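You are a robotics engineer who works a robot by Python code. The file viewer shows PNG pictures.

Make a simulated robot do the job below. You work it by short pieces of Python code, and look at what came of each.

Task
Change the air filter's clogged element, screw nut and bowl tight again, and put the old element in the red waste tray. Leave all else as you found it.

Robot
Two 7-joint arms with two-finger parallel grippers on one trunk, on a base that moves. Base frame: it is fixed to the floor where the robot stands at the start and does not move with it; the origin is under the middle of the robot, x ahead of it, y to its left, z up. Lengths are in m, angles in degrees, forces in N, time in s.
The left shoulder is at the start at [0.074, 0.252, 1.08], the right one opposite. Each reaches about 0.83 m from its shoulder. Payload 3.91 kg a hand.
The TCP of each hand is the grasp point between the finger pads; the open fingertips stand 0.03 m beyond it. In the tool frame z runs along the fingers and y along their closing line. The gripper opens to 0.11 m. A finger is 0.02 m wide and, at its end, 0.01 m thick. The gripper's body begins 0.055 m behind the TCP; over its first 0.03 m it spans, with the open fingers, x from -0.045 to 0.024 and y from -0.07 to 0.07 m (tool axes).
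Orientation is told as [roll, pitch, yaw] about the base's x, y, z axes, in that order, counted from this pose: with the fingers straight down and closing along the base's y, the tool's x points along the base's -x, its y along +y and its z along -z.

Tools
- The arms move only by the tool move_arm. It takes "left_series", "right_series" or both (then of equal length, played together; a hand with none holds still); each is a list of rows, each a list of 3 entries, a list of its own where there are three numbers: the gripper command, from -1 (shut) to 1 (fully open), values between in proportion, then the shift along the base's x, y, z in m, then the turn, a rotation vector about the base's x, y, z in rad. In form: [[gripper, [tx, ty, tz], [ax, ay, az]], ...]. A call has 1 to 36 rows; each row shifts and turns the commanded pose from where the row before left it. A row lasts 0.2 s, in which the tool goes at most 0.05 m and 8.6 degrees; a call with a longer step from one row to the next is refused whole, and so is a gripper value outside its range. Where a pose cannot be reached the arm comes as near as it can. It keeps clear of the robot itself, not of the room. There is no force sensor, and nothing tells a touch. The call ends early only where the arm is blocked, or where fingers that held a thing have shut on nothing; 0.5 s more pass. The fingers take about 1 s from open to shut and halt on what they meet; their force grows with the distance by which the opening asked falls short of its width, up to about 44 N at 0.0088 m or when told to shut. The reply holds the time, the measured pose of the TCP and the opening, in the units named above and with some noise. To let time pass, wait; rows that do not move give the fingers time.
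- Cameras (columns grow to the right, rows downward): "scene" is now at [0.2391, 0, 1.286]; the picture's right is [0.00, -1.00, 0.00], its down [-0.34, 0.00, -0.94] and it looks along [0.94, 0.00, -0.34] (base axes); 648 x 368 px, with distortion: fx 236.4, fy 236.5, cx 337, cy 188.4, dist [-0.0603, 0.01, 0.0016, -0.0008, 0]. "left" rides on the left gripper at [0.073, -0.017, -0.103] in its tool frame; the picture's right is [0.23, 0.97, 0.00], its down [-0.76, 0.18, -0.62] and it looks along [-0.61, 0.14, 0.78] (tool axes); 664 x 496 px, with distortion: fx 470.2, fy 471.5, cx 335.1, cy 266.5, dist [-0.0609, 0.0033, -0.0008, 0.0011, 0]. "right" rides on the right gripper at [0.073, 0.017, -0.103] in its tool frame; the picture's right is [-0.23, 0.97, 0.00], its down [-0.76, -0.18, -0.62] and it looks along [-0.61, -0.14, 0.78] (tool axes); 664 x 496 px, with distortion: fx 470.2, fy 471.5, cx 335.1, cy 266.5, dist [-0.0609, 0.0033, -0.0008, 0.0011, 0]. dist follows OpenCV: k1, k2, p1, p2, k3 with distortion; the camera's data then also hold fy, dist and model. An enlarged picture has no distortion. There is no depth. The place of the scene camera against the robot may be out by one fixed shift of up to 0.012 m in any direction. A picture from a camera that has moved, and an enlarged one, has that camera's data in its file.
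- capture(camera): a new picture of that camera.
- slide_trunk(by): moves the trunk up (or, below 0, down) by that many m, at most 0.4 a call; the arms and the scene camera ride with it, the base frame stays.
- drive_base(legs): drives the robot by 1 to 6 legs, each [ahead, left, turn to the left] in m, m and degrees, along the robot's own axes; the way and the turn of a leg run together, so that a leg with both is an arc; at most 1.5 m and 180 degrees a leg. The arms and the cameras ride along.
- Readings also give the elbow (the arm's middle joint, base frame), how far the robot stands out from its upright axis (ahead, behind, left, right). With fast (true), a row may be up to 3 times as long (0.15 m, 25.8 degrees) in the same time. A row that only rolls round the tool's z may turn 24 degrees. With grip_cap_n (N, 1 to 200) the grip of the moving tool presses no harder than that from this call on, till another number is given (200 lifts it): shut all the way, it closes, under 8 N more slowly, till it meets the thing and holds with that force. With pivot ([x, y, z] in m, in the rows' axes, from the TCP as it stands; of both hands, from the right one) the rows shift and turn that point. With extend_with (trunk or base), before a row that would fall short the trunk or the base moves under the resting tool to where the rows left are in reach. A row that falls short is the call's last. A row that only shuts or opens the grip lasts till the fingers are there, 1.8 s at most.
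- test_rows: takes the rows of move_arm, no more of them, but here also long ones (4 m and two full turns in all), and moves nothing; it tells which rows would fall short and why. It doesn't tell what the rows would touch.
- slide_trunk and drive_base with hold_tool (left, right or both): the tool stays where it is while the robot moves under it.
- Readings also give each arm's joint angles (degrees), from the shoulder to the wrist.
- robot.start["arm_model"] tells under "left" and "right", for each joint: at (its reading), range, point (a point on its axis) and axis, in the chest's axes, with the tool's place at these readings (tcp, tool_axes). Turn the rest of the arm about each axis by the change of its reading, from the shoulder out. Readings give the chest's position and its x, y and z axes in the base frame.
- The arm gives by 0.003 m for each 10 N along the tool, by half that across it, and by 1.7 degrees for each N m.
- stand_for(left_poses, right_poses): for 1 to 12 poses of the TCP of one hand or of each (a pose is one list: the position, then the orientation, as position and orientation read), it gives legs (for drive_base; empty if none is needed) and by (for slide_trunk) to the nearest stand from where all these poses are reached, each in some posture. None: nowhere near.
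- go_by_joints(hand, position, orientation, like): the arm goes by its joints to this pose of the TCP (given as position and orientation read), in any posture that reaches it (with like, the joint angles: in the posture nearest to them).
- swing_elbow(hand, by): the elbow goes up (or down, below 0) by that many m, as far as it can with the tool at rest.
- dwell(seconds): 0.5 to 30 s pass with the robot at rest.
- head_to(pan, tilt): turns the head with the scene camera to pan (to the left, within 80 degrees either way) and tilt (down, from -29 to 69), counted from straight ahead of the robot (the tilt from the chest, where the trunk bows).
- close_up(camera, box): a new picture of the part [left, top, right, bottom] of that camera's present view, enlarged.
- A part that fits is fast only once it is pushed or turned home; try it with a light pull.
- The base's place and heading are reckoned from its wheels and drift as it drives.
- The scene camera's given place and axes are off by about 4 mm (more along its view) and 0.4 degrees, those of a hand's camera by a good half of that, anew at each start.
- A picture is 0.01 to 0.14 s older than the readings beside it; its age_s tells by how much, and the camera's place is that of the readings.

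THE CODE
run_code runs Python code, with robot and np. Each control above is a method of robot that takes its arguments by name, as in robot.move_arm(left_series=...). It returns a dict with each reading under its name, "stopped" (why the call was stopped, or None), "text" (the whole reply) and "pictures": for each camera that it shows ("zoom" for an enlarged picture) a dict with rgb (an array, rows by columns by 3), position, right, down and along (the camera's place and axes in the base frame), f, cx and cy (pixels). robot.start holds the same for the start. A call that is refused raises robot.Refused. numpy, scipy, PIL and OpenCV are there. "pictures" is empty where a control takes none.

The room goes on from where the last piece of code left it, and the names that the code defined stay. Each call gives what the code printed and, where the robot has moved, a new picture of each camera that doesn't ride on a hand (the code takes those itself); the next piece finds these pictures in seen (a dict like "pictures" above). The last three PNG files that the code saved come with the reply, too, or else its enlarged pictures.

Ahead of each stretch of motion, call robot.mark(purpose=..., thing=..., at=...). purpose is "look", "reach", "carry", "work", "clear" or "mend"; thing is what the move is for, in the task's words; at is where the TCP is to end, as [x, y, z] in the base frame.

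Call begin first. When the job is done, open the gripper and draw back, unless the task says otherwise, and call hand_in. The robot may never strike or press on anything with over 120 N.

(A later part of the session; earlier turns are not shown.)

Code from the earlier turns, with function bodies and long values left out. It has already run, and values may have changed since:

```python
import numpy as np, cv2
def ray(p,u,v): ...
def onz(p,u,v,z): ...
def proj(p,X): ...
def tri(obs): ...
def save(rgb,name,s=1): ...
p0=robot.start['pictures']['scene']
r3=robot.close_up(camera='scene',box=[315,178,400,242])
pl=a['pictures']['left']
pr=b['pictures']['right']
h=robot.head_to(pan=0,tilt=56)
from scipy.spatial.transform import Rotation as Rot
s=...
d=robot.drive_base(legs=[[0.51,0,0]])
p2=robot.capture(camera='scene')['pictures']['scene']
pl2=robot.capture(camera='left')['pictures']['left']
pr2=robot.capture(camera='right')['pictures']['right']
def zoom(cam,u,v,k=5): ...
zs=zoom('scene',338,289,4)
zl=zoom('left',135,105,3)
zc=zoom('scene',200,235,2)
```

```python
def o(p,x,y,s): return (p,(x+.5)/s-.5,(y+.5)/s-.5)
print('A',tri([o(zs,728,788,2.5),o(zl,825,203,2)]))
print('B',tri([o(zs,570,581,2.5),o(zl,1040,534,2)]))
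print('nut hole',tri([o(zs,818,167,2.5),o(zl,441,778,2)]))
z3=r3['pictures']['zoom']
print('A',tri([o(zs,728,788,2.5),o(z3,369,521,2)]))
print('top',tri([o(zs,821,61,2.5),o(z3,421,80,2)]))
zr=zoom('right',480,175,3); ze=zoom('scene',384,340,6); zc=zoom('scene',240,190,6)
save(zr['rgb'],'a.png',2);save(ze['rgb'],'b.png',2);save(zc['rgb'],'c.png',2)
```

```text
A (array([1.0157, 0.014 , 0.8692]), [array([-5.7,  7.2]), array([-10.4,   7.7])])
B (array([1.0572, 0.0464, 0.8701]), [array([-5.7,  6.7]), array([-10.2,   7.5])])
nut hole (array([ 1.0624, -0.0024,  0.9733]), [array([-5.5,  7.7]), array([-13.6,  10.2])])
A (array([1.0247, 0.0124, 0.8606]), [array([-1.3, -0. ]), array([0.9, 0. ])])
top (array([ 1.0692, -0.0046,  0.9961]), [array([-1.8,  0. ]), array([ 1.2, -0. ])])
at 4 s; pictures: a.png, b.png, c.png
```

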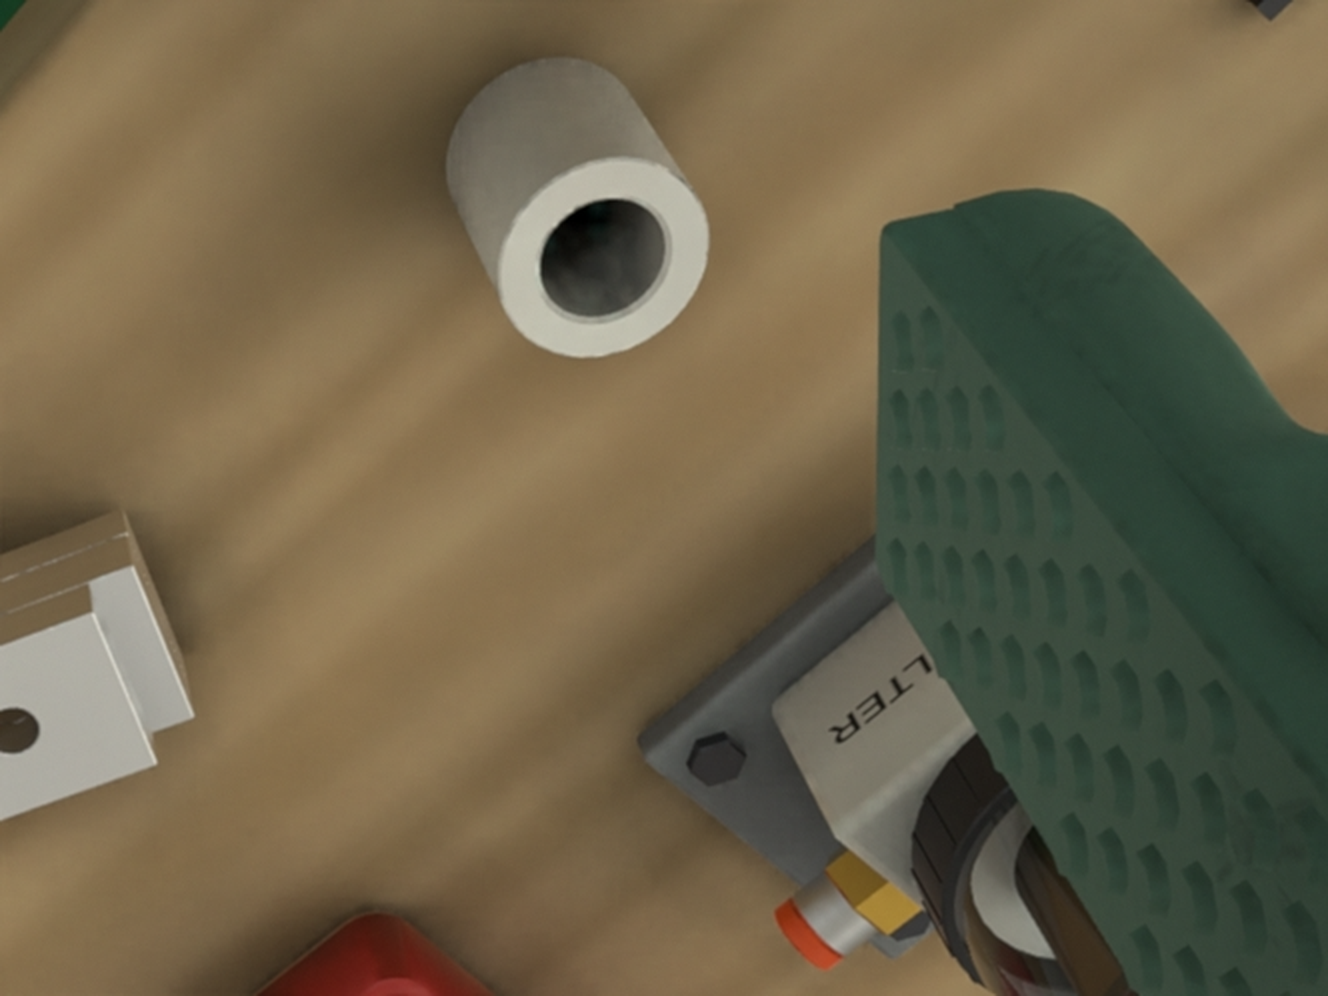

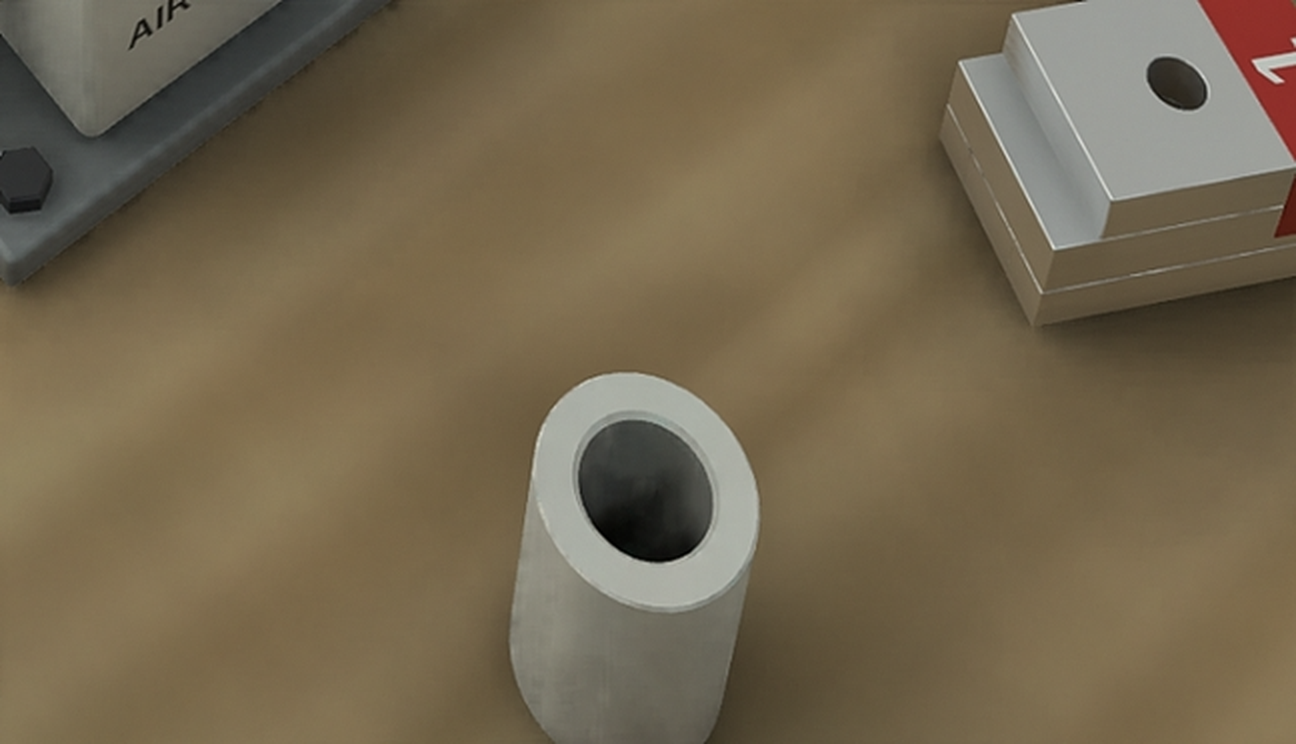

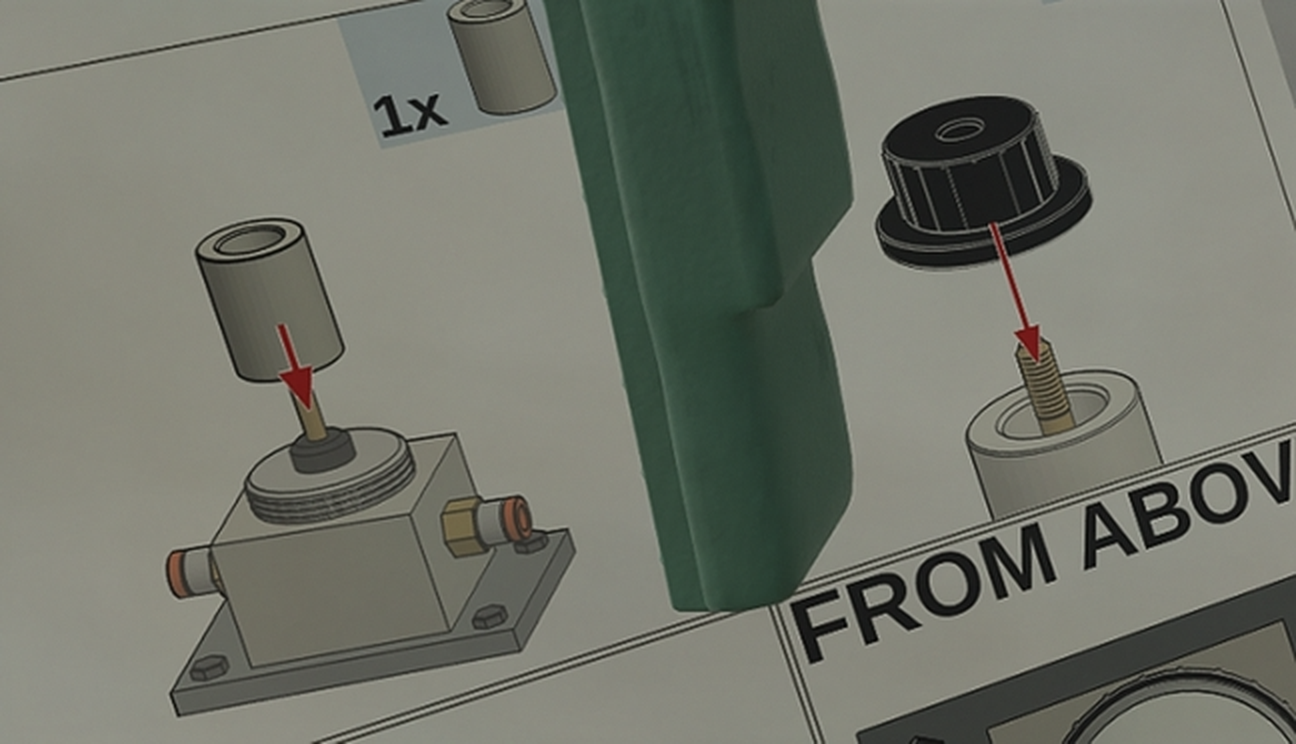

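```python
print('C',tri([o(zs,1052,550,2.5),o(zr,717,761,2)]))
print('C3',tri([o(zl,392,436,2),o(zr,717,761,2)]))
print('new top',tri([o(ze,646,487,2),o(zr,604,260,2)]))
print('jaw hole',tri([o(ze,1176,83,2),o(zr,15,730,2)]))
# profile of the filter from the scene zoom, axis at x=1.0624
def axisz(p,u,v,xy,r=0):
    oo,d=ray(p,u,v); dh=np.linalg.norm(d[:2]); D=np.linalg.norm(np.array(xy)-oo[:2])-r
    return oo[2]+d[2]/dh*D
ax=[1.0624,-0.004]
def w(p,x0,x1,y,s,z): return np.linalg.norm(onz(*o(p,x0,y,s),z)-onz(*o(p,x1,y,s),z))
print('top',axisz(*o(zs,821,61,2.5),ax),'nut top',axisz(*o(zs,818,167,2.5),ax))
print('ring dia',w(zs,670,963,375,2.5,0.92),'bowl dia',w(zs,677,961,190,2.5,0.968),'flange',w(zs,722,916,232,2.5,0.958),'knob',w(zs,746,891,170,2.5,0.973),'elem',w(zs,738,897,300,2.5,0.94))
print('ring top',axisz(*o(zs,818,497,2.5),ax,0.0245),'ring bottom',axisz(*o(zs,818,554,2.5),ax,0.0245),'elem bottom',axisz(*o(zs,818,458,2.5),ax,0.013),'brass bottom',axisz(*o(zs,820,136,2.5),ax,0.004))
print('new dia',w(zr,499,709,258,2,0.9),w(zr,540,666,258,2,0.9))
import inspect
print([m for m in dir(robot) if not m.startswith('_')])
```

```text
C (array([ 1.0635, -0.0523,  0.8715]), [array([1. , 5.9]), array([2.4, 7.5])])
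C3 (array([ 1.0654, -0.0508,  0.8626]), [array([-1.4,  2.6]), array([ 0.5, -2.6])])
new top (array([ 0.9522, -0.0732,  0.9023]), [array([ 2.6, 12.1]), array([2.7, 9.1])])
jaw hole (array([ 1.0189, -0.1696,  0.8878]), [array([2.7, 8.8]), array([2.4, 7.1])])
top 1.0021611405737758 nut top 0.9778265928049102
ring dia 0.05597489597284255 bowl dia 0.05146949371479532 flange 0.035521649304985276 knob 0.02612427251016872 elem 0.029729646348315347
ring top 0.922986580024437 ring bottom 0.9078986962216193 elem bottom 0.9191555987398431 brass bottom 0.9888448663110473
new dia 0.029910190691160094 0.01794611577310892
['Refused', 'start']
at 4 s; pictures: none, as the robot has not moved
```

```python
fl1=zoom('left',140,175,4); fl2=zoom('left',520,250,4); fr1=zoom('right',160,245,4); fr2=zoom('right',545,170,4)
save(np.hstack([fl1['rgb'],fl2['rgb']]),'a.png',1.5);save(np.hstack([fr1['rgb'],fr2['rgb']]),'b.png',1.5)
print(fl1['rgb'].shape,{k:v for k,v in fl1.items() if k!='rgb'})
c=robot.capture(camera='left');print(c['text'])
```

```text
(498, 664, 3) {'position': array([0.8854, 0.1368, 1.2787]), 'right': array([-0.2269,  0.9739,  0.0004]), 'down': array([0.7635, 0.1776, 0.621 ]), 'along': array([ 0.6046,  0.1412, -0.7839]), 'f': 1791.6, 'cx': 1092.9, 'cy': 605.2, 'age_s': 0.095}
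taken
at 4 s; pictures: a.png, b.png
```

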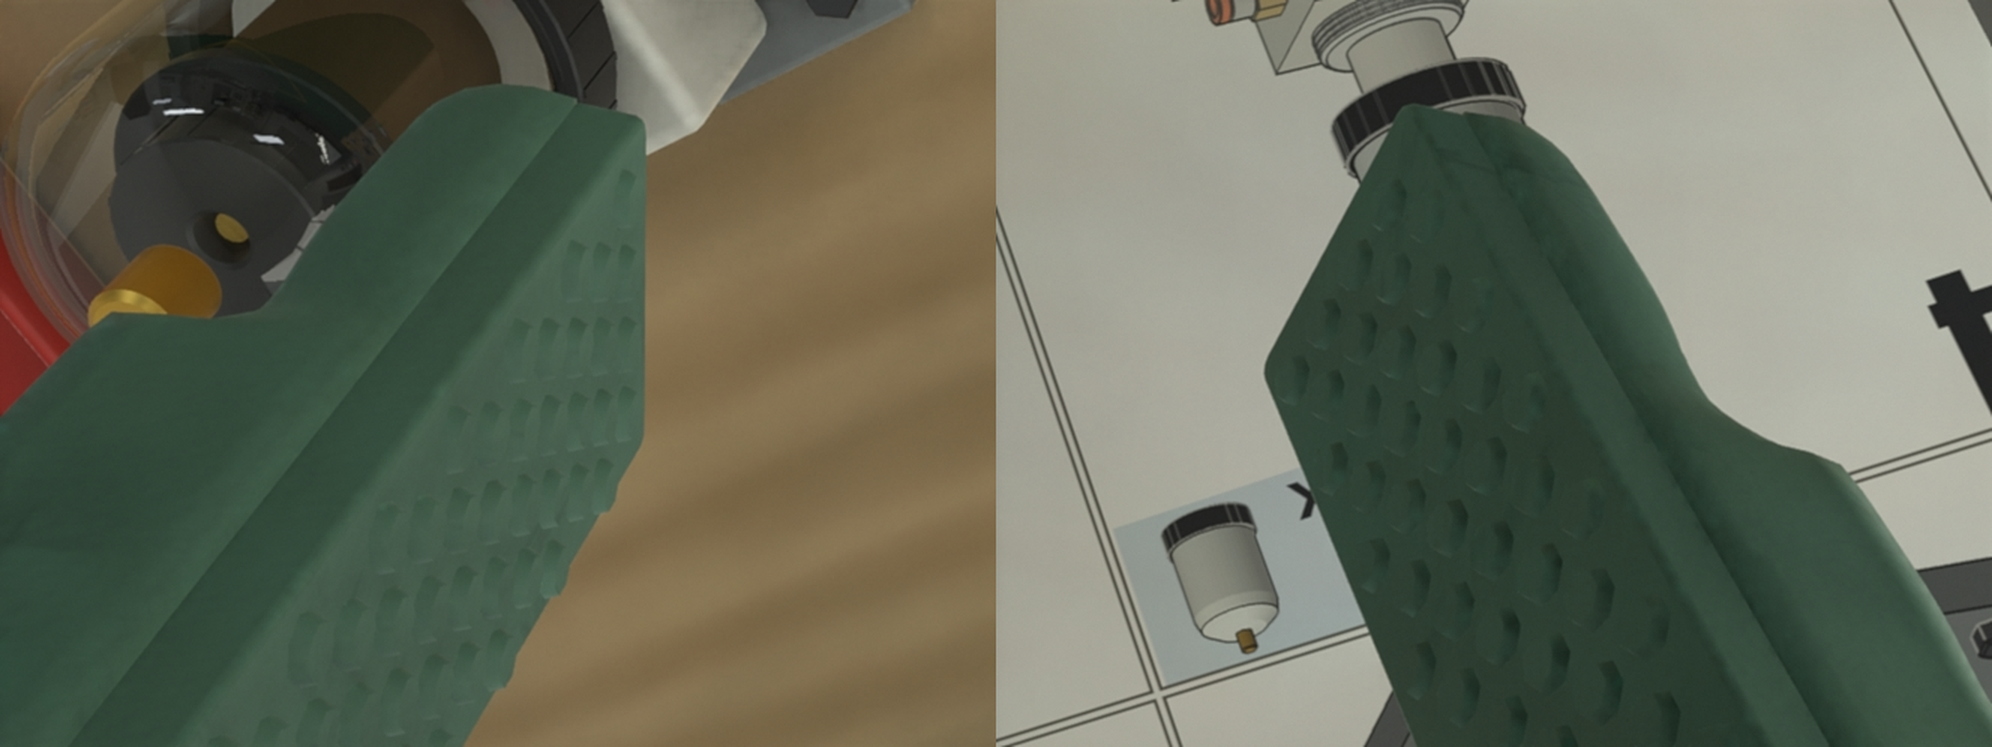

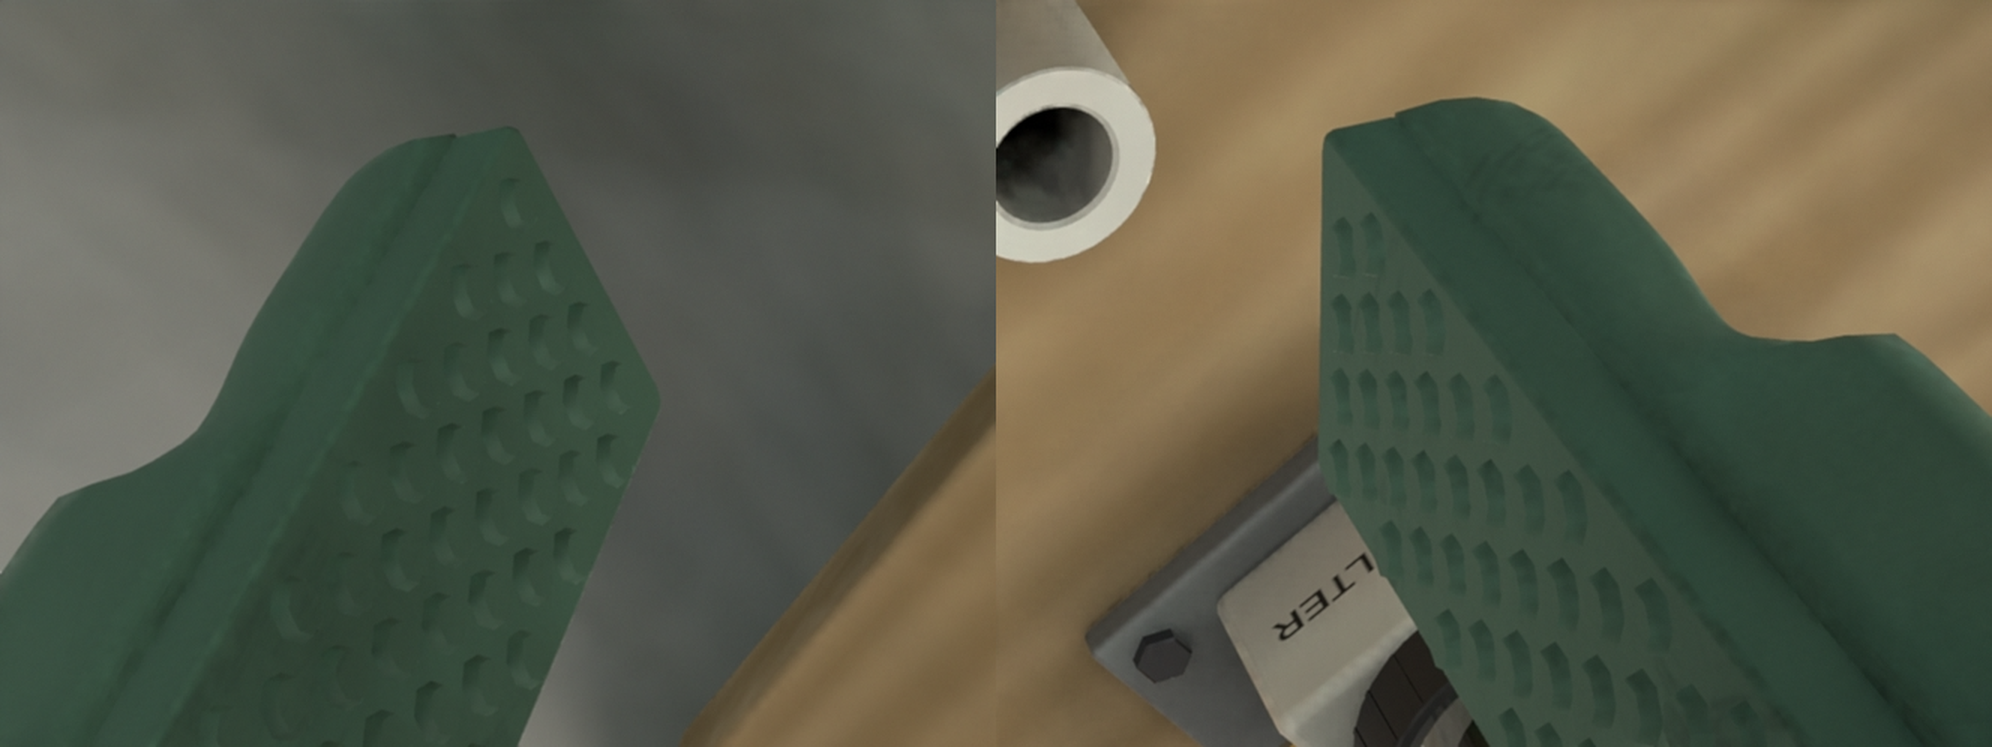

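```python
from scipy.optimize import least_squares
R0=np.diag([-1.,1,-1])
def Rtool(rpy): return Rot.from_euler('xyz',rpy,degrees=True).as_matrix()@R0
def Rc(p): return np.stack([p['right'],p['down'],p['along']],1)
MT={}
for hand,p in (('left',pl),('right',pr)):
    Rt=Rtool(robot.start[hand+'_orientation']);t=np.array(robot.start[hand+'_position'])
    MT[hand]=(Rt.T@Rc(p),Rt.T@(p['position']-t));print(MT[hand])
def intool(p,hand):
    q=dict(p);R,t=MT[hand];q['position']=t;q['right'],q['down'],q['along']=R.T;return q
CAL={c:np.zeros(6) for c in('left','right','scene')}
def cor(p,cam,c=None):
    c=CAL[cam] if c is None else c
    q=dict(p);R=Rc(p);q['position']=p['position']+R@c[:3];R=R@Rot.from_rotvec(c[3:]).as_matrix();q['right'],q['down'],q['along']=R.T;return q
TIP=[('left',o(intool(fl1,'left'),647,116,1.5),1,-1),('left',o(intool(fl1,'left'),644,443,1.5),-1,-1),('left',o(intool(fl2,'left'),410,100,1.5),1,1),('left',o(intool(fl2,'left'),266,371,1.5),-1,1),
('right',o(intool(fr1,'right'),518,123,1.5),1,-1),('right',o(intool(fr1,'right'),662,400,1.5),-1,-1),('right',o(intool(fr2,'right'),327,131,1.5),1,1),('right',o(intool(fr2,'right'),322,467,1.5),-1,1)]
for c,ob,sx,sy in TIP: print(c,sx,sy,onz(*ob,0.03))
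OBS=[('A','scene',o(zs,728,788,2.5)),('A','left',o(zl,825,203,2)),('B','scene',o(zs,570,581,2.5)),('B','left',o(zl,1040,534,2)),
('nut','scene',o(zs,818,167,2.5)),('nut','left',o(zl,441,778,2)),('C','scene',o(zs,1052,550,2.5)),('C','right',o(zr,717,761,2)),('C','left',o(zl,392,436,2)),
('new','scene',o(ze,646,487,2)),('new','right',o(zr,604,260,2)),('jaw','scene',o(ze,1176,83,2)),('jaw','right',o(zr,15,730,2))]
def bundle(OBS,tipw=1/3.,show=True):
    names=sorted({n for n,_,_ in OBS});cams=['left','right','scene']
    X0=[tri([ob for n,_,ob in OBS if n==m])[0] for m in names]
    x0=np.concatenate([np.zeros(18),[0.0105,0.055,0.03]]+X0)
    def res(x):
        C={c:x[6*i:6*i+6] for i,c in enumerate(cams)};out=[]
        for n,c,(p,u,v) in OBS:
            i=names.index(n);out+=list((proj(cor(p,c,C[c]),x[21+3*i:24+3*i])[0]-[u,v])/(0.5+p['f']/1500))
        for c,(p,u,v),sx,sy in TIP:
            out+=list((proj(cor(p,c,C[c]),[sx*x[18],sy*x[19],x[20]])[0]-[u,v])*tipw)
        for c in cams:
            s=(0.007,0.006) if c=='scene' else (0.002,0.0035)
            out+=list(C[c][:3]/s[0])+list(C[c][3:]/s[1])
        out+=[(x[18]-0.01)/0.002,(x[19]-0.055)/0.0005,(x[20]-0.03)/0.001]
        return np.array(out)
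    s=least_squares(res,x0,x_scale=0.001);x=s.x
    sd=np.sqrt(np.diag(np.linalg.inv(s.jac.T@s.jac)))
    for i,c in enumerate(cams): CAL[c]=x[6*i:6*i+6]
    P={n:x[21+3*i:24+3*i] for i,n in enumerate(names)}
    if show:
        for c in cams: print(c,CAL[c][:3]*1000,np.degrees(CAL[c][3:]))
        print('tip',x[18:21],'cost',s.cost,'maxres',np.abs(s.fun).max(),np.abs(s.fun).argmax()//2)
        for i,n in enumerate(names): print(n,P[n],sd[21+3*i:24+3*i]*1000)
    return P
P=bundle(OBS)
t=robot.test_rows(left_series=[[1,[0.106,-0.155,-0.11],[0,0,np.radians(-40)]],[1,[0,0,-0.1],[0,0,0]],[1,[0,0,0],[0,0,np.radians(-20)]],[1,[0,0,0],[0,0,np.radians(-20)]],[1,[0,0,0],[0,0,np.radians(-20)]]])
print(t)
```

```text
(array([[ 0.2252, -0.7601, -0.6096],
       [ 0.9743,  0.1755,  0.1412],
       [-0.0004, -0.6257,  0.78  ]]), array([ 0.0734, -0.0168, -0.1035]))
(array([[-0.2274, -0.7621, -0.6061],
       [ 0.9738, -0.1789, -0.1406],
       [-0.0013, -0.6222,  0.7828]]), array([ 0.0741,  0.0186, -0.1047]))
left 1 -1 [ 0.0085 -0.0542  0.03  ]
left -1 -1 [-0.0109 -0.0543  0.03  ]
left 1 1 [0.008  0.0566 0.03  ]
left -1 1 [-0.0116  0.0566  0.03  ]
right 1 -1 [ 0.0096 -0.0554  0.03  ]
right -1 -1 [-0.0104 -0.0557  0.03  ]
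right 1 1 [0.0092 0.0596 0.03  ]
right -1 1 [-0.0108  0.0596  0.03  ]
left [-0.5876 -1.0608 -2.028 ] [-0.1152 -0.0187 -0.2388]
right [-2.1997 -0.0515  4.6355] [ 0.1514  0.0742 -0.162 ]
scene [-0.8228  5.8763 -1.6027] [-0.2236 -0.0897 -0.3683]
tip [0.0097 0.0555 0.0292] cost 9.674645402467664 maxres 2.3177339189137744 25
A [1.0163 0.0117 0.8588] [1.6304 1.0372 3.2367]
B [1.0593 0.0449 0.8583] [1.9993 1.01   3.5654]
C [ 1.0659 -0.0533  0.8604] [1.7404 0.9386 2.7769]
jaw [ 1.0209 -0.1723  0.8774] [2.4412 1.1669 3.9439]
new [ 0.9537 -0.0746  0.8904] [1.65   0.9125 3.1473]
nut [ 1.0633 -0.0042  0.966 ] [1.7462 1.1396 2.6795]
{'stopped': None, 'text': 'left hand would fall short: row 4, 5 (row 4: joint 7 at its end (1 is at the shoulder); short by 0.001 m and 19.0 degrees; another posture of the arm reaches the last pose; with extend_with the robot looks for a place from which the rows are in reach)', 'left hand would fall short': 'row 4, 5 (row 4: joint 7 at its end (1 is at the shoulder); short by 0.001 m and 19.0 degrees; another posture of the arm reaches the last pose; with extend_with the robot looks for a place from which the rows are in reach)', 'pictures': {}}
at 4 s; pictures: scene
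```

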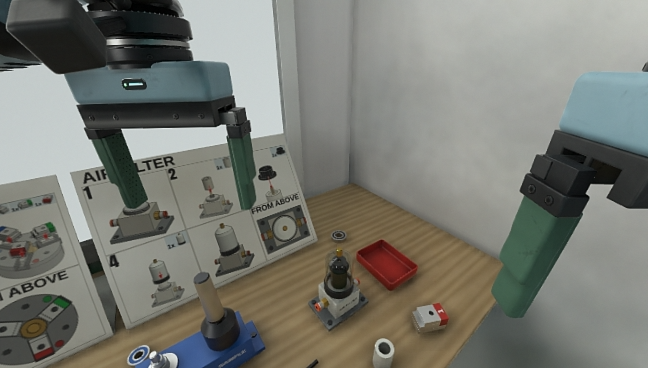

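```python
LAST=d
def G(wd): return float(np.clip(2*wd/0.11-1,-1,1))
CMD={'left':dict(p=np.array([0.9586,0.1530,1.1752]),yaw=0.0,g=1.),'right':dict(p=np.array(d['right_position']),yaw=0.0,g=1.)}
LOG=[]
def brief(r,hand):
    print('t',r['t'],hand,r[hand+'_position'],r[hand+'_orientation'],'w',r[hand+'_grip_width'],'q',r[hand+'_joint angles'],'| cmd',CMD[hand]['p'],round(CMD[hand]['yaw'],1),'stopped',r['stopped'])
    extra=[k for k in r if k not in robot.start]
    if extra: print('  EXTRA',{k:r[k] for k in extra})
def path(hand,way,n=None,g=None,vmax=0.04,wmax=8.0,ease=True):
    """way: list of (xyz,yaw); smooth rows through them"""
    from scipy.interpolate import PchipInterpolator
    c=CMD[hand];W=np.array([list(c['p'])+[c['yaw']]]+[list(p)+[y] for p,y in way],float)
    L=np.maximum(np.linalg.norm(np.diff(W[:,:3],axis=0),axis=1)/vmax,np.abs(np.diff(W[:,3]))/wmax);L=np.maximum(L,1e-3)
    S=np.r_[0,np.cumsum(L)];f=PchipInterpolator(S/S[-1],W)
    n=n or max(2,int(np.ceil(S[-1]))+1)
    while True:
        wt=np.ones(n)
        if ease and n>=3: wt[0]=wt[-1]=0.45
        if ease and n>=6: wt[1]=wt[-2]=0.85
        Q=f(np.r_[0,np.cumsum(wt)/wt.sum()].clip(0,1));D=np.diff(Q,axis=0)
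        if np.linalg.norm(D[:,:3],axis=1).max()<=min(0.049,vmax*1.15) and np.abs(D[:,3]).max()<=wmax*1.06: break
        n+=1
    g0=c['g'];g1=g0 if g is None else g
    return [[float(g0+(g1-g0)*min(1,(i+1)/max(1,n-1))),[float(a) for a in D[i,:3]],[0.,0.,float(np.radians(D[i,3]))]] for i in range(n)]
def run(left=None,right=None,**kw):
    global LAST
    args={}
    if left and right:
        n=max(len(left),len(right))
        left=left+[[left[-1][0],[0,0,0],[0,0,0]]]*(n-len(left));right=right+[[right[-1][0],[0,0,0],[0,0,0]]]*(n-len(right))
    if left: args['left_series']=left
    if right: args['right_series']=right
    r=robot.move_arm(**args,**kw);LAST=r
    for hand,rows in (('left',left),('right',right)):
        if rows:
            c=CMD[hand];c['p']=c['p']+np.sum([x[1] for x in rows],0);c['yaw']+=np.degrees(sum(x[2][2] for x in rows));c['g']=rows[-1][0];brief(r,hand)
    LOG.append(r);return r
print(fl1['position']-Rc(fl1)@MT['left'][0].T@MT['left'][1], Rot.from_matrix(Rc(fl1)@MT['left'][0].T@R0).as_euler('xyz',degrees=True))
robot.mark(purpose='reach',thing='bowl',at=[1.0633,-0.004,0.952])
r=run(left=path('left',[([1.0633,-0.004,1.045],-50)],g=G(0.08)))
print(r['text'],r['pictures'].keys())
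def look(cam,X,k=3):
    p=robot.capture(camera=cam)['pictures'][cam];u,v=proj(cor(p,cam),X)[0]
    return p,zoom(cam,u,v,k)
pl3,zl3=look('left',[1.06,-0.004,0.92],2)
save(pl3['rgb'],'a.png',1);save(zl3['rgb'],'b.png',2)
```

```text
[0.9582 0.1536 1.1748] [-0.0783  0.343   0.0987]
t 6.6 left [1.0633, -0.0034, 1.0457] [0.3, 0.0, -50.2] w 0.0799 q [138.6, 6.5, -88.7, 70.4, -74.8, 98.9, -164.9] | cmd [ 1.0633 -0.004   1.045 ] -50.0 stopped None
  EXTRA {"left joints allow a turn about the tool's z of": [0.0, -360.0]}
t: 6.6
left_position: [1.0633, -0.0034, 1.0457]
left_orientation: [0.3, 0.0, -50.2]
left_grip_width: 0.0799
left_joint angles: [138.6, 6.5, -88.7, 70.4, -74.8, 98.9, -164.9]
left_elbow: [0.9074, 0.2575, 1.1786]
right_position: [0.8426, -0.1656, 1.1731]
right_orientation: [0.0, 0.0, 0.0]
right_grip_width: 0.1103
right_joint angles: [147.0, 37.8, -63.0, 116.4, -48.8, 115.2, -86.6]
right_elbow: [0.837, -0.4315, 1.2119]
left joints allow a turn about the tool's z of: [0.0, -360.0]
trunk travel left (down, up): [-0.344, 0.17]
robot x, y, heading: [0.5167, -0.0021, 0.3]
stands out: [0.604, 0.308, 0.325, 0.509]
chest position: [0.5728, -0.0007, 1.0906]
chest axes: [[0.856, -0.0007, -0.5171], [0.0008, 1.0, 0.0], [0.5171, -0.0004, 0.856]]
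head pan, tilt: [0.0, 26.9] dict_keys([])
at 7 s; pictures: scene, a.png, b.png
```

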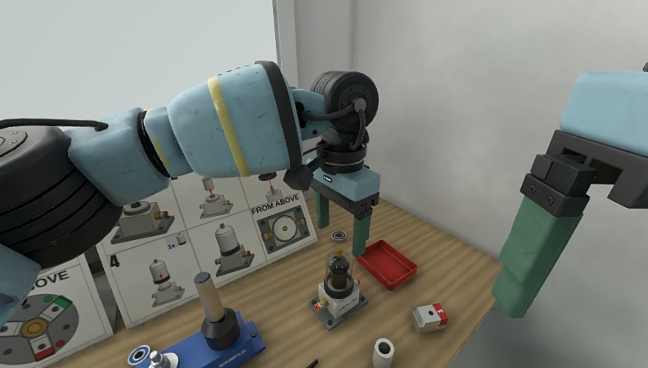

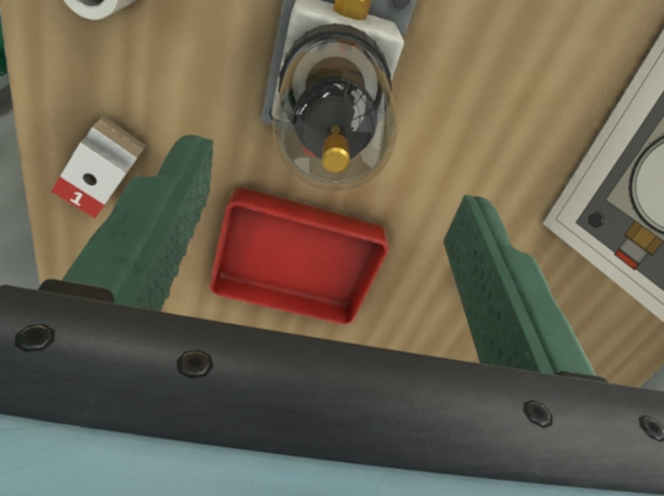

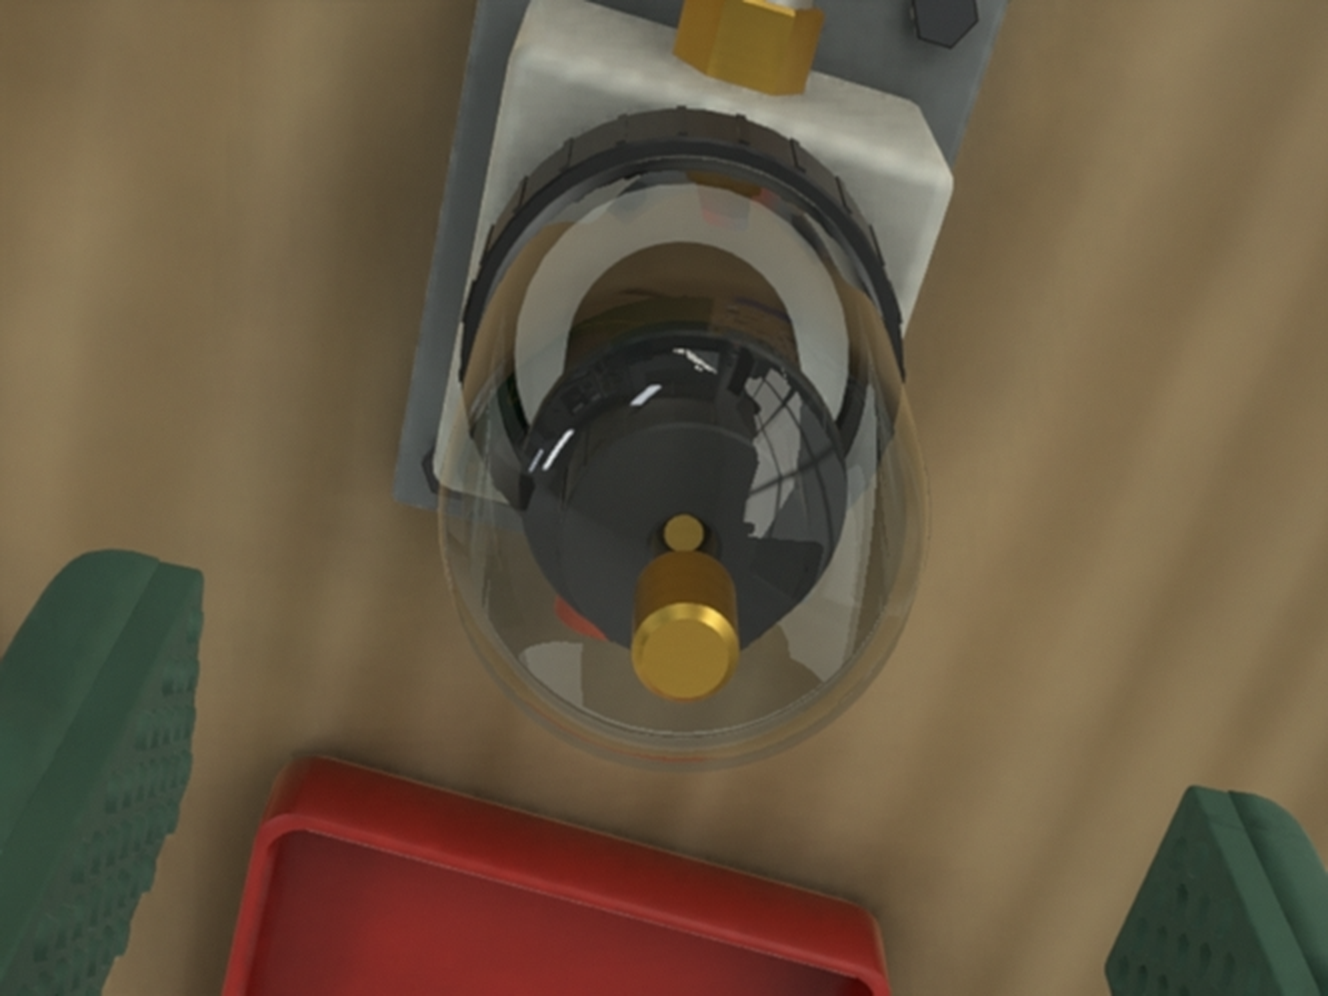

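```python
for p in (zs,ze,zl,fl1,zr,fr2): print(p['position'],p['along'])
ps3,zs3=look('scene',[1.063,-0.004,0.96],3)
zl3b=zoom('left',100,120,3)
pr3,zr3=look('right',[1.0,-0.1,0.88],2.5)
print(zs3['position'],zs3['along'],zr3['position'],zr3['along'],zl3['position'],zl3b['position'])
save(zs3['rgb'],'a.png',2.5);save(zl3b['rgb'],'b.png',1.5);save(zr3['rgb'],'c.png',2)
```

```text
[ 0.7559 -0.0012  1.2732] [ 0.8907 -0.0007 -0.4546]
[ 0.7559 -0.0012  1.2732] [ 0.8907 -0.0007 -0.4546]
[0.8854 0.1368 1.2787] [ 0.6046  0.1412 -0.7839]
[0.8854 0.1368 1.2787] [ 0.6046  0.1412 -0.7839]
[ 0.7729 -0.1492  1.2763] [ 0.6055 -0.1414 -0.7832]
[ 0.7729 -0.1492  1.2763] [ 0.6055 -0.1414 -0.7832]
[ 0.7531 -0.0012  1.2734] [ 0.8917 -0.0007 -0.4527] [ 0.7696 -0.1493  1.2764] [ 0.608  -0.141  -0.7813] [1.0016 0.0426 1.1474] [1.0016 0.0426 1.1474]
at 7 s; pictures: a.png, b.png, c.png
```

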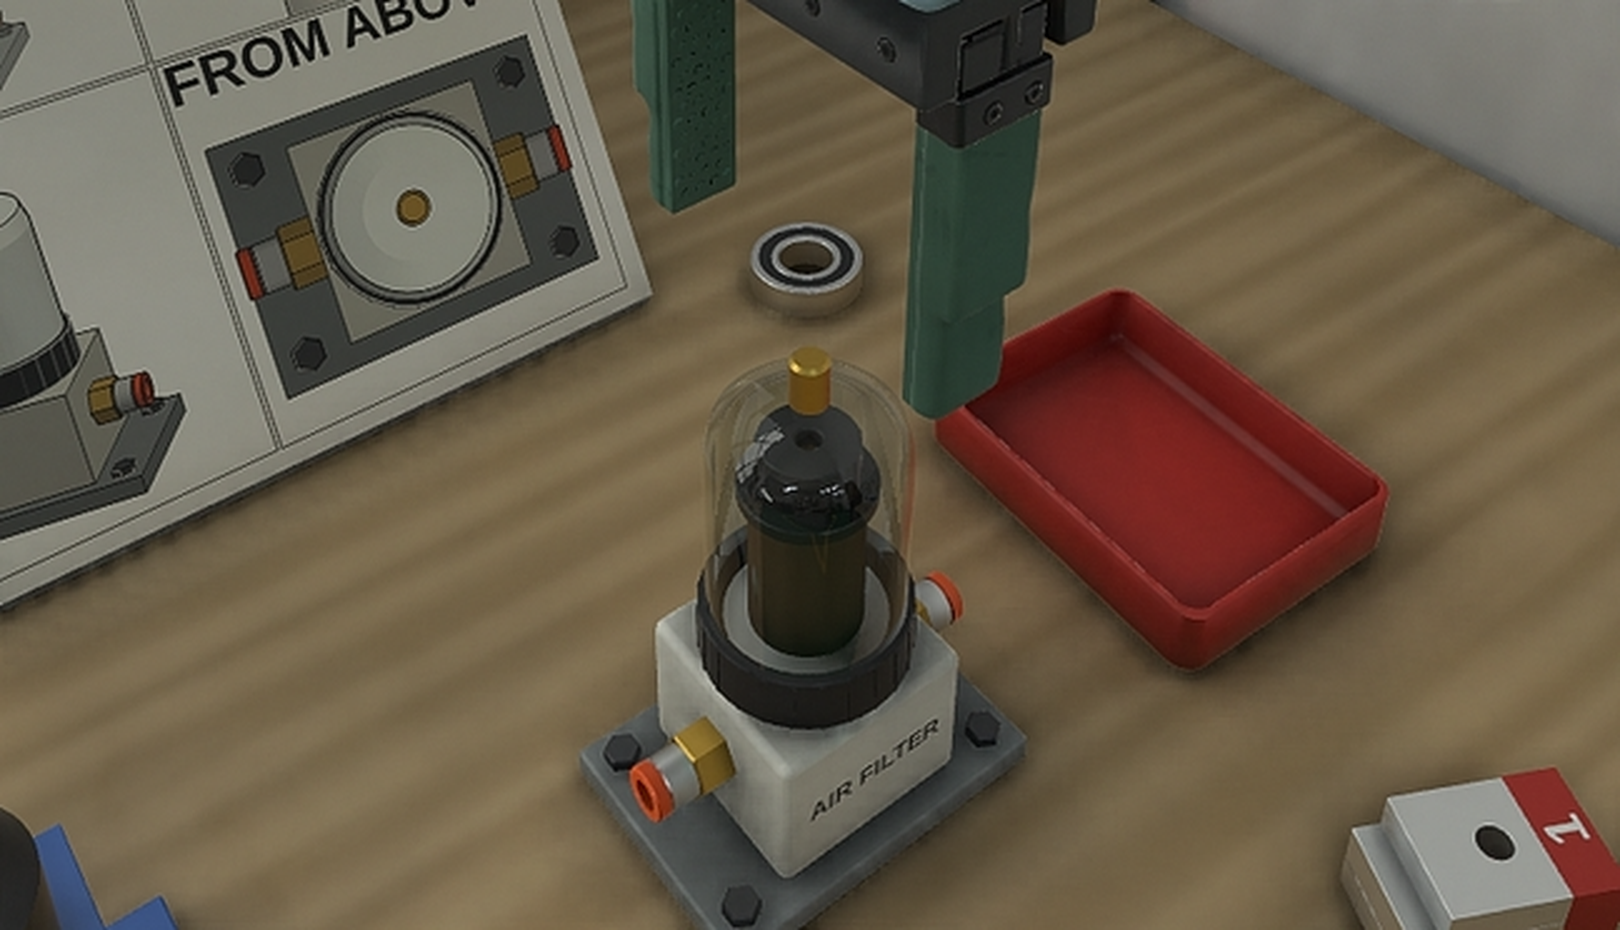

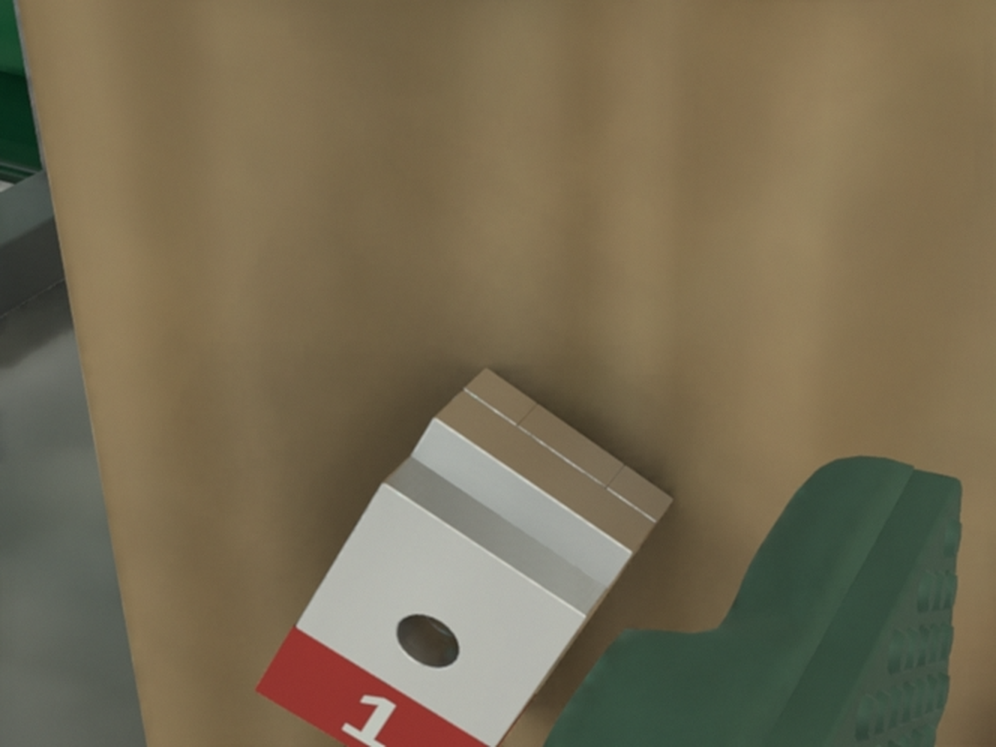

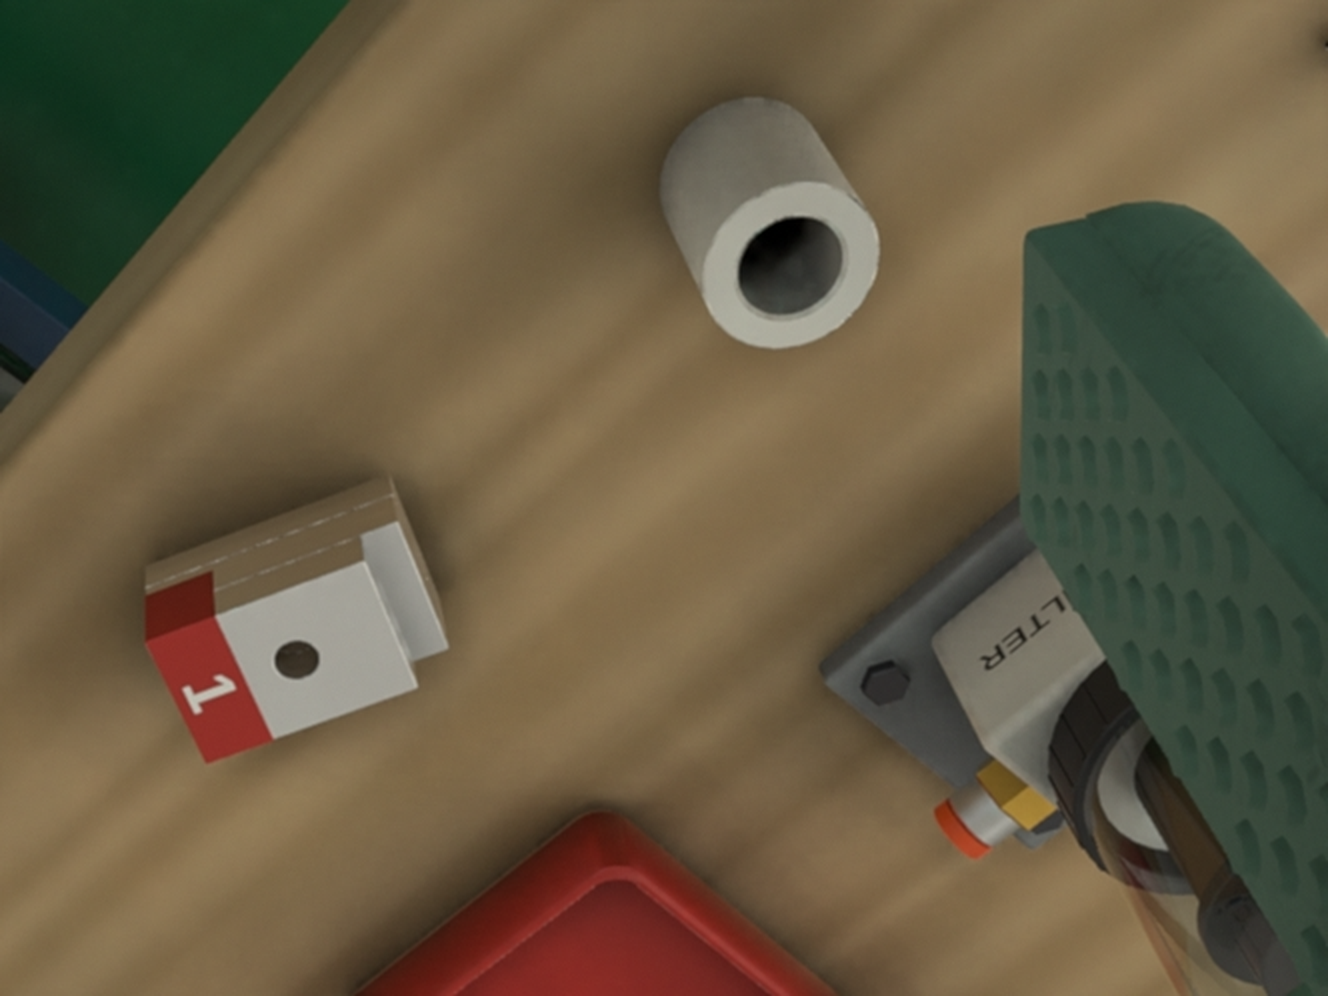

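```python
for hand,p in (('left',pl3),('right',pr3)):
    Rt=Rtool(r[hand+'_orientation']);t=np.array(r[hand+'_position'])
    print(hand,Rt.T@Rc(p),Rt.T@(p['position']-t))
def tool2base(p,hand,X):
    R,t=MT[hand];Rt=Rc(p)@R.T;return p['position']+Rt@(np.array(X)-t)
OLD=list(OBS)+[('stud','left',o(zl,450,770,2)),('brass','scene',o(zs,821,61,2.5))]
OBS=[('A','scene',o(zs3,741,904,2.5)),('B','scene',o(zs3,622,749,2.5)),('C','scene',o(zs3,983,726,2.5)),('nut','scene',o(zs3,808.5,438,2.5)),('brass','scene',o(zs3,810.5,359.5,2.5)),('jaw','scene',o(zs3,1495,842.5,2.5)),
('brass','left',o(zl3,685,659,2)),('stud','left',o(zl3,684,533,2)),('B','left',o(zl3,945,14,2)),('jaw','left',o(zl3b,428,641,1.5)),
('jaw','right',o(zr3,296.5,659.5,2)),('new','right',o(zr3,791,267,2)),('C','right',o(zr3,885,684,2))]
KNOWN=[('scene',o(zs3,674,213,2.5),pl3,'left',(1,0.04)),('scene',o(zs3,736,185,2.5),pl3,'left',(-1,0.04)),('scene',o(zs3,903,398,2.5),pl3,'left',(1,-0.04))]
AXIS=['brass','stud','nut']
def bundle(tipw=1/3.,show=True):
    ALL=OBS+OLD
    names=sorted({n for n,_,_ in ALL});cams=['left','right','scene']
    X0=[tri([ob for n,_,ob in ALL if n==m])[0] for m in names]
    x0=np.concatenate([np.zeros(18),[0.0105,0.055,0.03]]+X0+[np.zeros(3)])
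    def res(x):
        C={c:x[6*i:6*i+6] for i,c in enumerate(cams)};out=[];P={n:x[21+3*i:24+3*i] for i,n in enumerate(names)}
        for n,c,(p,u,v) in OBS: out+=list((proj(cor(p,c,C[c]),P[n])[0]-[u,v])/(0.4+p['f']*0.00015/np.linalg.norm(P[n]-p['position'])))
        for n,c,(p,u,v) in OLD: out+=list((proj(cor(p,c,C[c]),P[n]+x[-3:])[0]-[u,v])/(1+p['f']/1000))
        for c,(p,u,v),sx,sy in TIP: out+=list((proj(cor(p,c,C[c]),[sx*x[18],sy*x[19],x[20]])[0]-[u,v])*tipw)
        for c,(p,u,v),ph,hand,(sx,y) in KNOWN: out+=list((proj(cor(p,c,C[c]),tool2base(ph,hand,[sx*x[18],y+np.sign(y)*(x[19]-0.055),x[20]]))[0]-[u,v])/1.0)
        for c in cams:
            s=(0.007,0.006) if c=='scene' else (0.0025,0.0035)
            out+=list(C[c][:3]/s[0])+list(C[c][3:]/s[1])
        out+=[(x[18]-0.01)/0.002,(x[19]-0.055)/0.0005,(x[20]-0.03)/0.001]
        m=(P['B']+P['C'])/2
        for n in AXIS: out+=list((P[n]-m)[:2]/0.0003)
        out+=[(P['A'][2]-P['B'][2])/0.0003,(P['A'][2]-P['C'][2])/0.0003]
        return np.array(out)
    s=least_squares(res,x0,x_scale=0.001,loss='soft_l1',f_scale=2);x=s.x
    sd=np.sqrt(np.diag(np.linalg.inv(s.jac.T@s.jac)))
    for i,c in enumerate(cams): CAL[c]=x[6*i:6*i+6]
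    P={n:x[21+3*i:24+3*i] for i,n in enumerate(names)}
    if show:
        for c in cams: print(c,CAL[c][:3]*1000,np.degrees(CAL[c][3:]))
        print('tip',x[18:21],'shift',x[-3:],'cost',s.cost,'maxres',np.abs(s.fun).max(),np.abs(s.fun).argmax()//2,len(OBS))
        for i,n in enumerate(names): print(n,P[n],sd[21+3*i:24+3*i]*1000)
    return P
P=bundle()
```

```text
left [[ 0.2265 -0.7622 -0.6065]
 [ 0.974   0.1777  0.1405]
 [ 0.0007 -0.6226  0.7826]] [ 0.0748 -0.0174 -0.1018]
right [[-0.2255 -0.7613 -0.608 ]
 [ 0.9742 -0.176  -0.141 ]
 [ 0.0004 -0.6241  0.7813]] [ 0.073   0.0163 -0.1033]
left [-1.5825 -1.1664 -1.5549] [-0.0622  0.3228 -0.1936]
right [-3.2341  0.3142  5.1562] [ 0.378   0.4185 -0.0765]
scene [-5.3802  5.3255 -1.8025] [-0.3236  0.214  -0.3619]
tip [0.0097 0.0555 0.0295] shift [0.0008 0.0002 0.0007] cost 14.709844937065753 maxres 2.0870021061184207 44 13
A [1.0148 0.0137 0.8587] [0.6083 0.4526 1.7354]
B [1.0577 0.0466 0.8586] [0.5155 0.4064 1.7323]
C [ 1.0648 -0.0511  0.8587] [0.6077 0.4864 1.742 ]
brass [ 1.0613 -0.0023  0.9914] [0.473  0.2948 1.239 ]
jaw [ 1.0195 -0.1707  0.8763] [0.4605 0.7266 1.5437]
new [ 0.9532 -0.0725  0.8876] [1.0331 0.5833 2.4513]
nut [ 1.0613 -0.0021  0.9666] [0.5699 0.3469 1.3261]
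stud [ 1.0612 -0.0021  0.9627] [0.5259 0.3678 1.6087]
at 7 s; pictures: none, as the robot has not moved
```

```python
for hand,s in (('left',1),('right',-1)):
    a_=np.radians(13.1)*s;e=np.radians(38.55)
    rt=np.array([np.sin(a_),np.cos(a_),0]);al=np.array([-np.sin(e)*np.cos(a_),np.sin(e)*np.sin(a_),np.cos(e)]);dn=np.cross(al,rt)
    MT[hand]=(np.stack([rt,dn,al],1),np.array([0.0731,-0.017*s,-0.103]));print(MT[hand][0].T)
TIP=[(c,(intool(p,c),u,v),sx,sy) for c,(p,u,v),sx,sy in TIP]
def tcpof(p,hand):
    R,t=MT[hand];Rt=Rc(p)@R.T
    return p['position']-Rt@t,Rot.from_matrix(Rt@R0).as_euler('xyz',degrees=True)
for p,hd in ((pl,'left'),(pl2,'left'),(zl,'left'),(pl3,'left'),(zl3b,'left'),(pr,'right'),(pr2,'right'),(zr,'right'),(pr3,'right')): print(hd,*tcpof(p,hd))
P=bundle()
ax=P['brass'][:2];q=cor(zs3,'scene')
print('ring dia',w(q,696,917,595,2.5,0.912),'bowl dia',w(q,702,915,455,2.5,0.957),'flange',w(q,736,881,487,2.5,0.95),'knob',w(q,754,863,440,2.5,0.9666))
print('ring top',axisz(*o(q,808,686,2.5),ax,0.029),'ring bottom',axisz(*o(q,808,729,2.5),ax,0.029),'elem bottom',axisz(*o(q,808,656,2.5),ax,0.015),'brass bottom',axisz(*o(q,810,415,2.5),ax,0.0045))
```

```text
[[ 0.2267  0.974   0.    ]
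 [-0.7617  0.1773 -0.6232]
 [-0.607   0.1412  0.7821]]
[[-0.2267  0.974   0.    ]
 [-0.7617 -0.1773 -0.6232]
 [-0.607  -0.1412  0.7821]]
left [0.4392 0.155  1.1764] [ 0.064  -0.0752  0.0157]
left [0.9582 0.1538 1.1755] [-0.0146  0.1677  0.0146]
left [0.9582 0.1538 1.1755] [-0.0146  0.1677  0.0146]
left [ 1.0617 -0.0023  1.0444] [  0.2499   0.0385 -50.207 ]
left [ 1.0617 -0.0023  1.0444] [  0.2499   0.0385 -50.207 ]
right [ 0.3262 -0.1634  1.1738] [ 0.0882  0.0528 -0.0482]
right [ 0.8458 -0.1662  1.1732] [ 0.0193  0.1056 -0.0386]
right [ 0.8458 -0.1662  1.1732] [ 0.0193  0.1056 -0.0386]
right [ 0.8428 -0.1663  1.1735] [-0.0357 -0.0606  0.0674]
left [-1.1722 -0.7736 -1.8991] [-0.095   0.2553 -0.151 ]
right [-1.0612 -0.3948  3.1578] [ 0.2204  0.1684 -0.0357]
scene [-5.6881  5.2043 -2.0807] [-0.2447  0.2526 -0.3368]
tip [0.0097 0.0555 0.0297] shift [0.0006 0.0002 0.0008] cost 9.382451474561801 maxres 1.2730091917754545 41 13
A [1.015  0.0138 0.8595] [0.602  0.4496 1.6326]
B [1.058  0.0467 0.8595] [0.5027 0.3979 1.6318]
C [ 1.065  -0.0509  0.8596] [0.5947 0.4567 1.6366]
brass [ 1.0615 -0.0022  0.992 ] [0.4624 0.2906 1.2034]
jaw [ 1.0195 -0.1704  0.8772] [0.4548 0.6701 1.4589]
new [ 0.9528 -0.0721  0.8895] [1.0428 0.5605 2.4149]
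nut [ 1.0615 -0.002   0.9672] [0.5582 0.3425 1.2834]
stud [ 1.0614 -0.002   0.9634] [0.5128 0.3612 1.5539]
ring dia 0.05686992211795381 bowl dia 0.05263357410678021 flange 0.03582636104200085 knob 0.026385934063863088
ring top 0.9160194043316772 ring bottom 0.9006865715247759 elem bottom 0.9094775916706253 brass bottom 0.9789305076227705
at 7 s; pictures: none, as the robot has not moved
```

```python
def rel(hand,dx=0,dy=0,dz=0,dyaw=0): return (CMD[hand]['p']+[dx,dy,dz],CMD[hand]['yaw']+dyaw)
r=run(left=path('left',[rel('left',-0.0004,0.0003,-0.093)],vmax=0.025,g=G(0.07)))
pl4,zl4=look('left',[1.0615,-0.002,0.96],1.6)
ps4,zs4=look('scene',[1.0615,-0.002,0.935],4)
print(tcpof(pl4,'left'))
save(zl4['rgb'],'a.png',2);save(zs4['rgb'],'b.png',2.5)
print(proj(cor(zl4,'left'),[P['brass'],P['stud']])*2+.5)
```

```text
t 8.1 left [1.061, -0.0037, 0.9529] [0.3, 0.1, -50.2] w 0.0699 q [131.0, 8.4, -93.6, 76.9, -80.1, 90.4, -162.0] | cmd [ 1.0629 -0.0037  0.952 ] -50.0 stopped None
  EXTRA {"left joints allow a turn about the tool's z of": [10.0, -360.0]}
(array([ 1.0616, -0.0042,  0.9536]), array([  0.1845,   0.0941, -50.1958]))
[[670.2387 792.0062]
 [662.9566 522.2178]]
at 8 s; pictures: scene, a.png, b.png
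```

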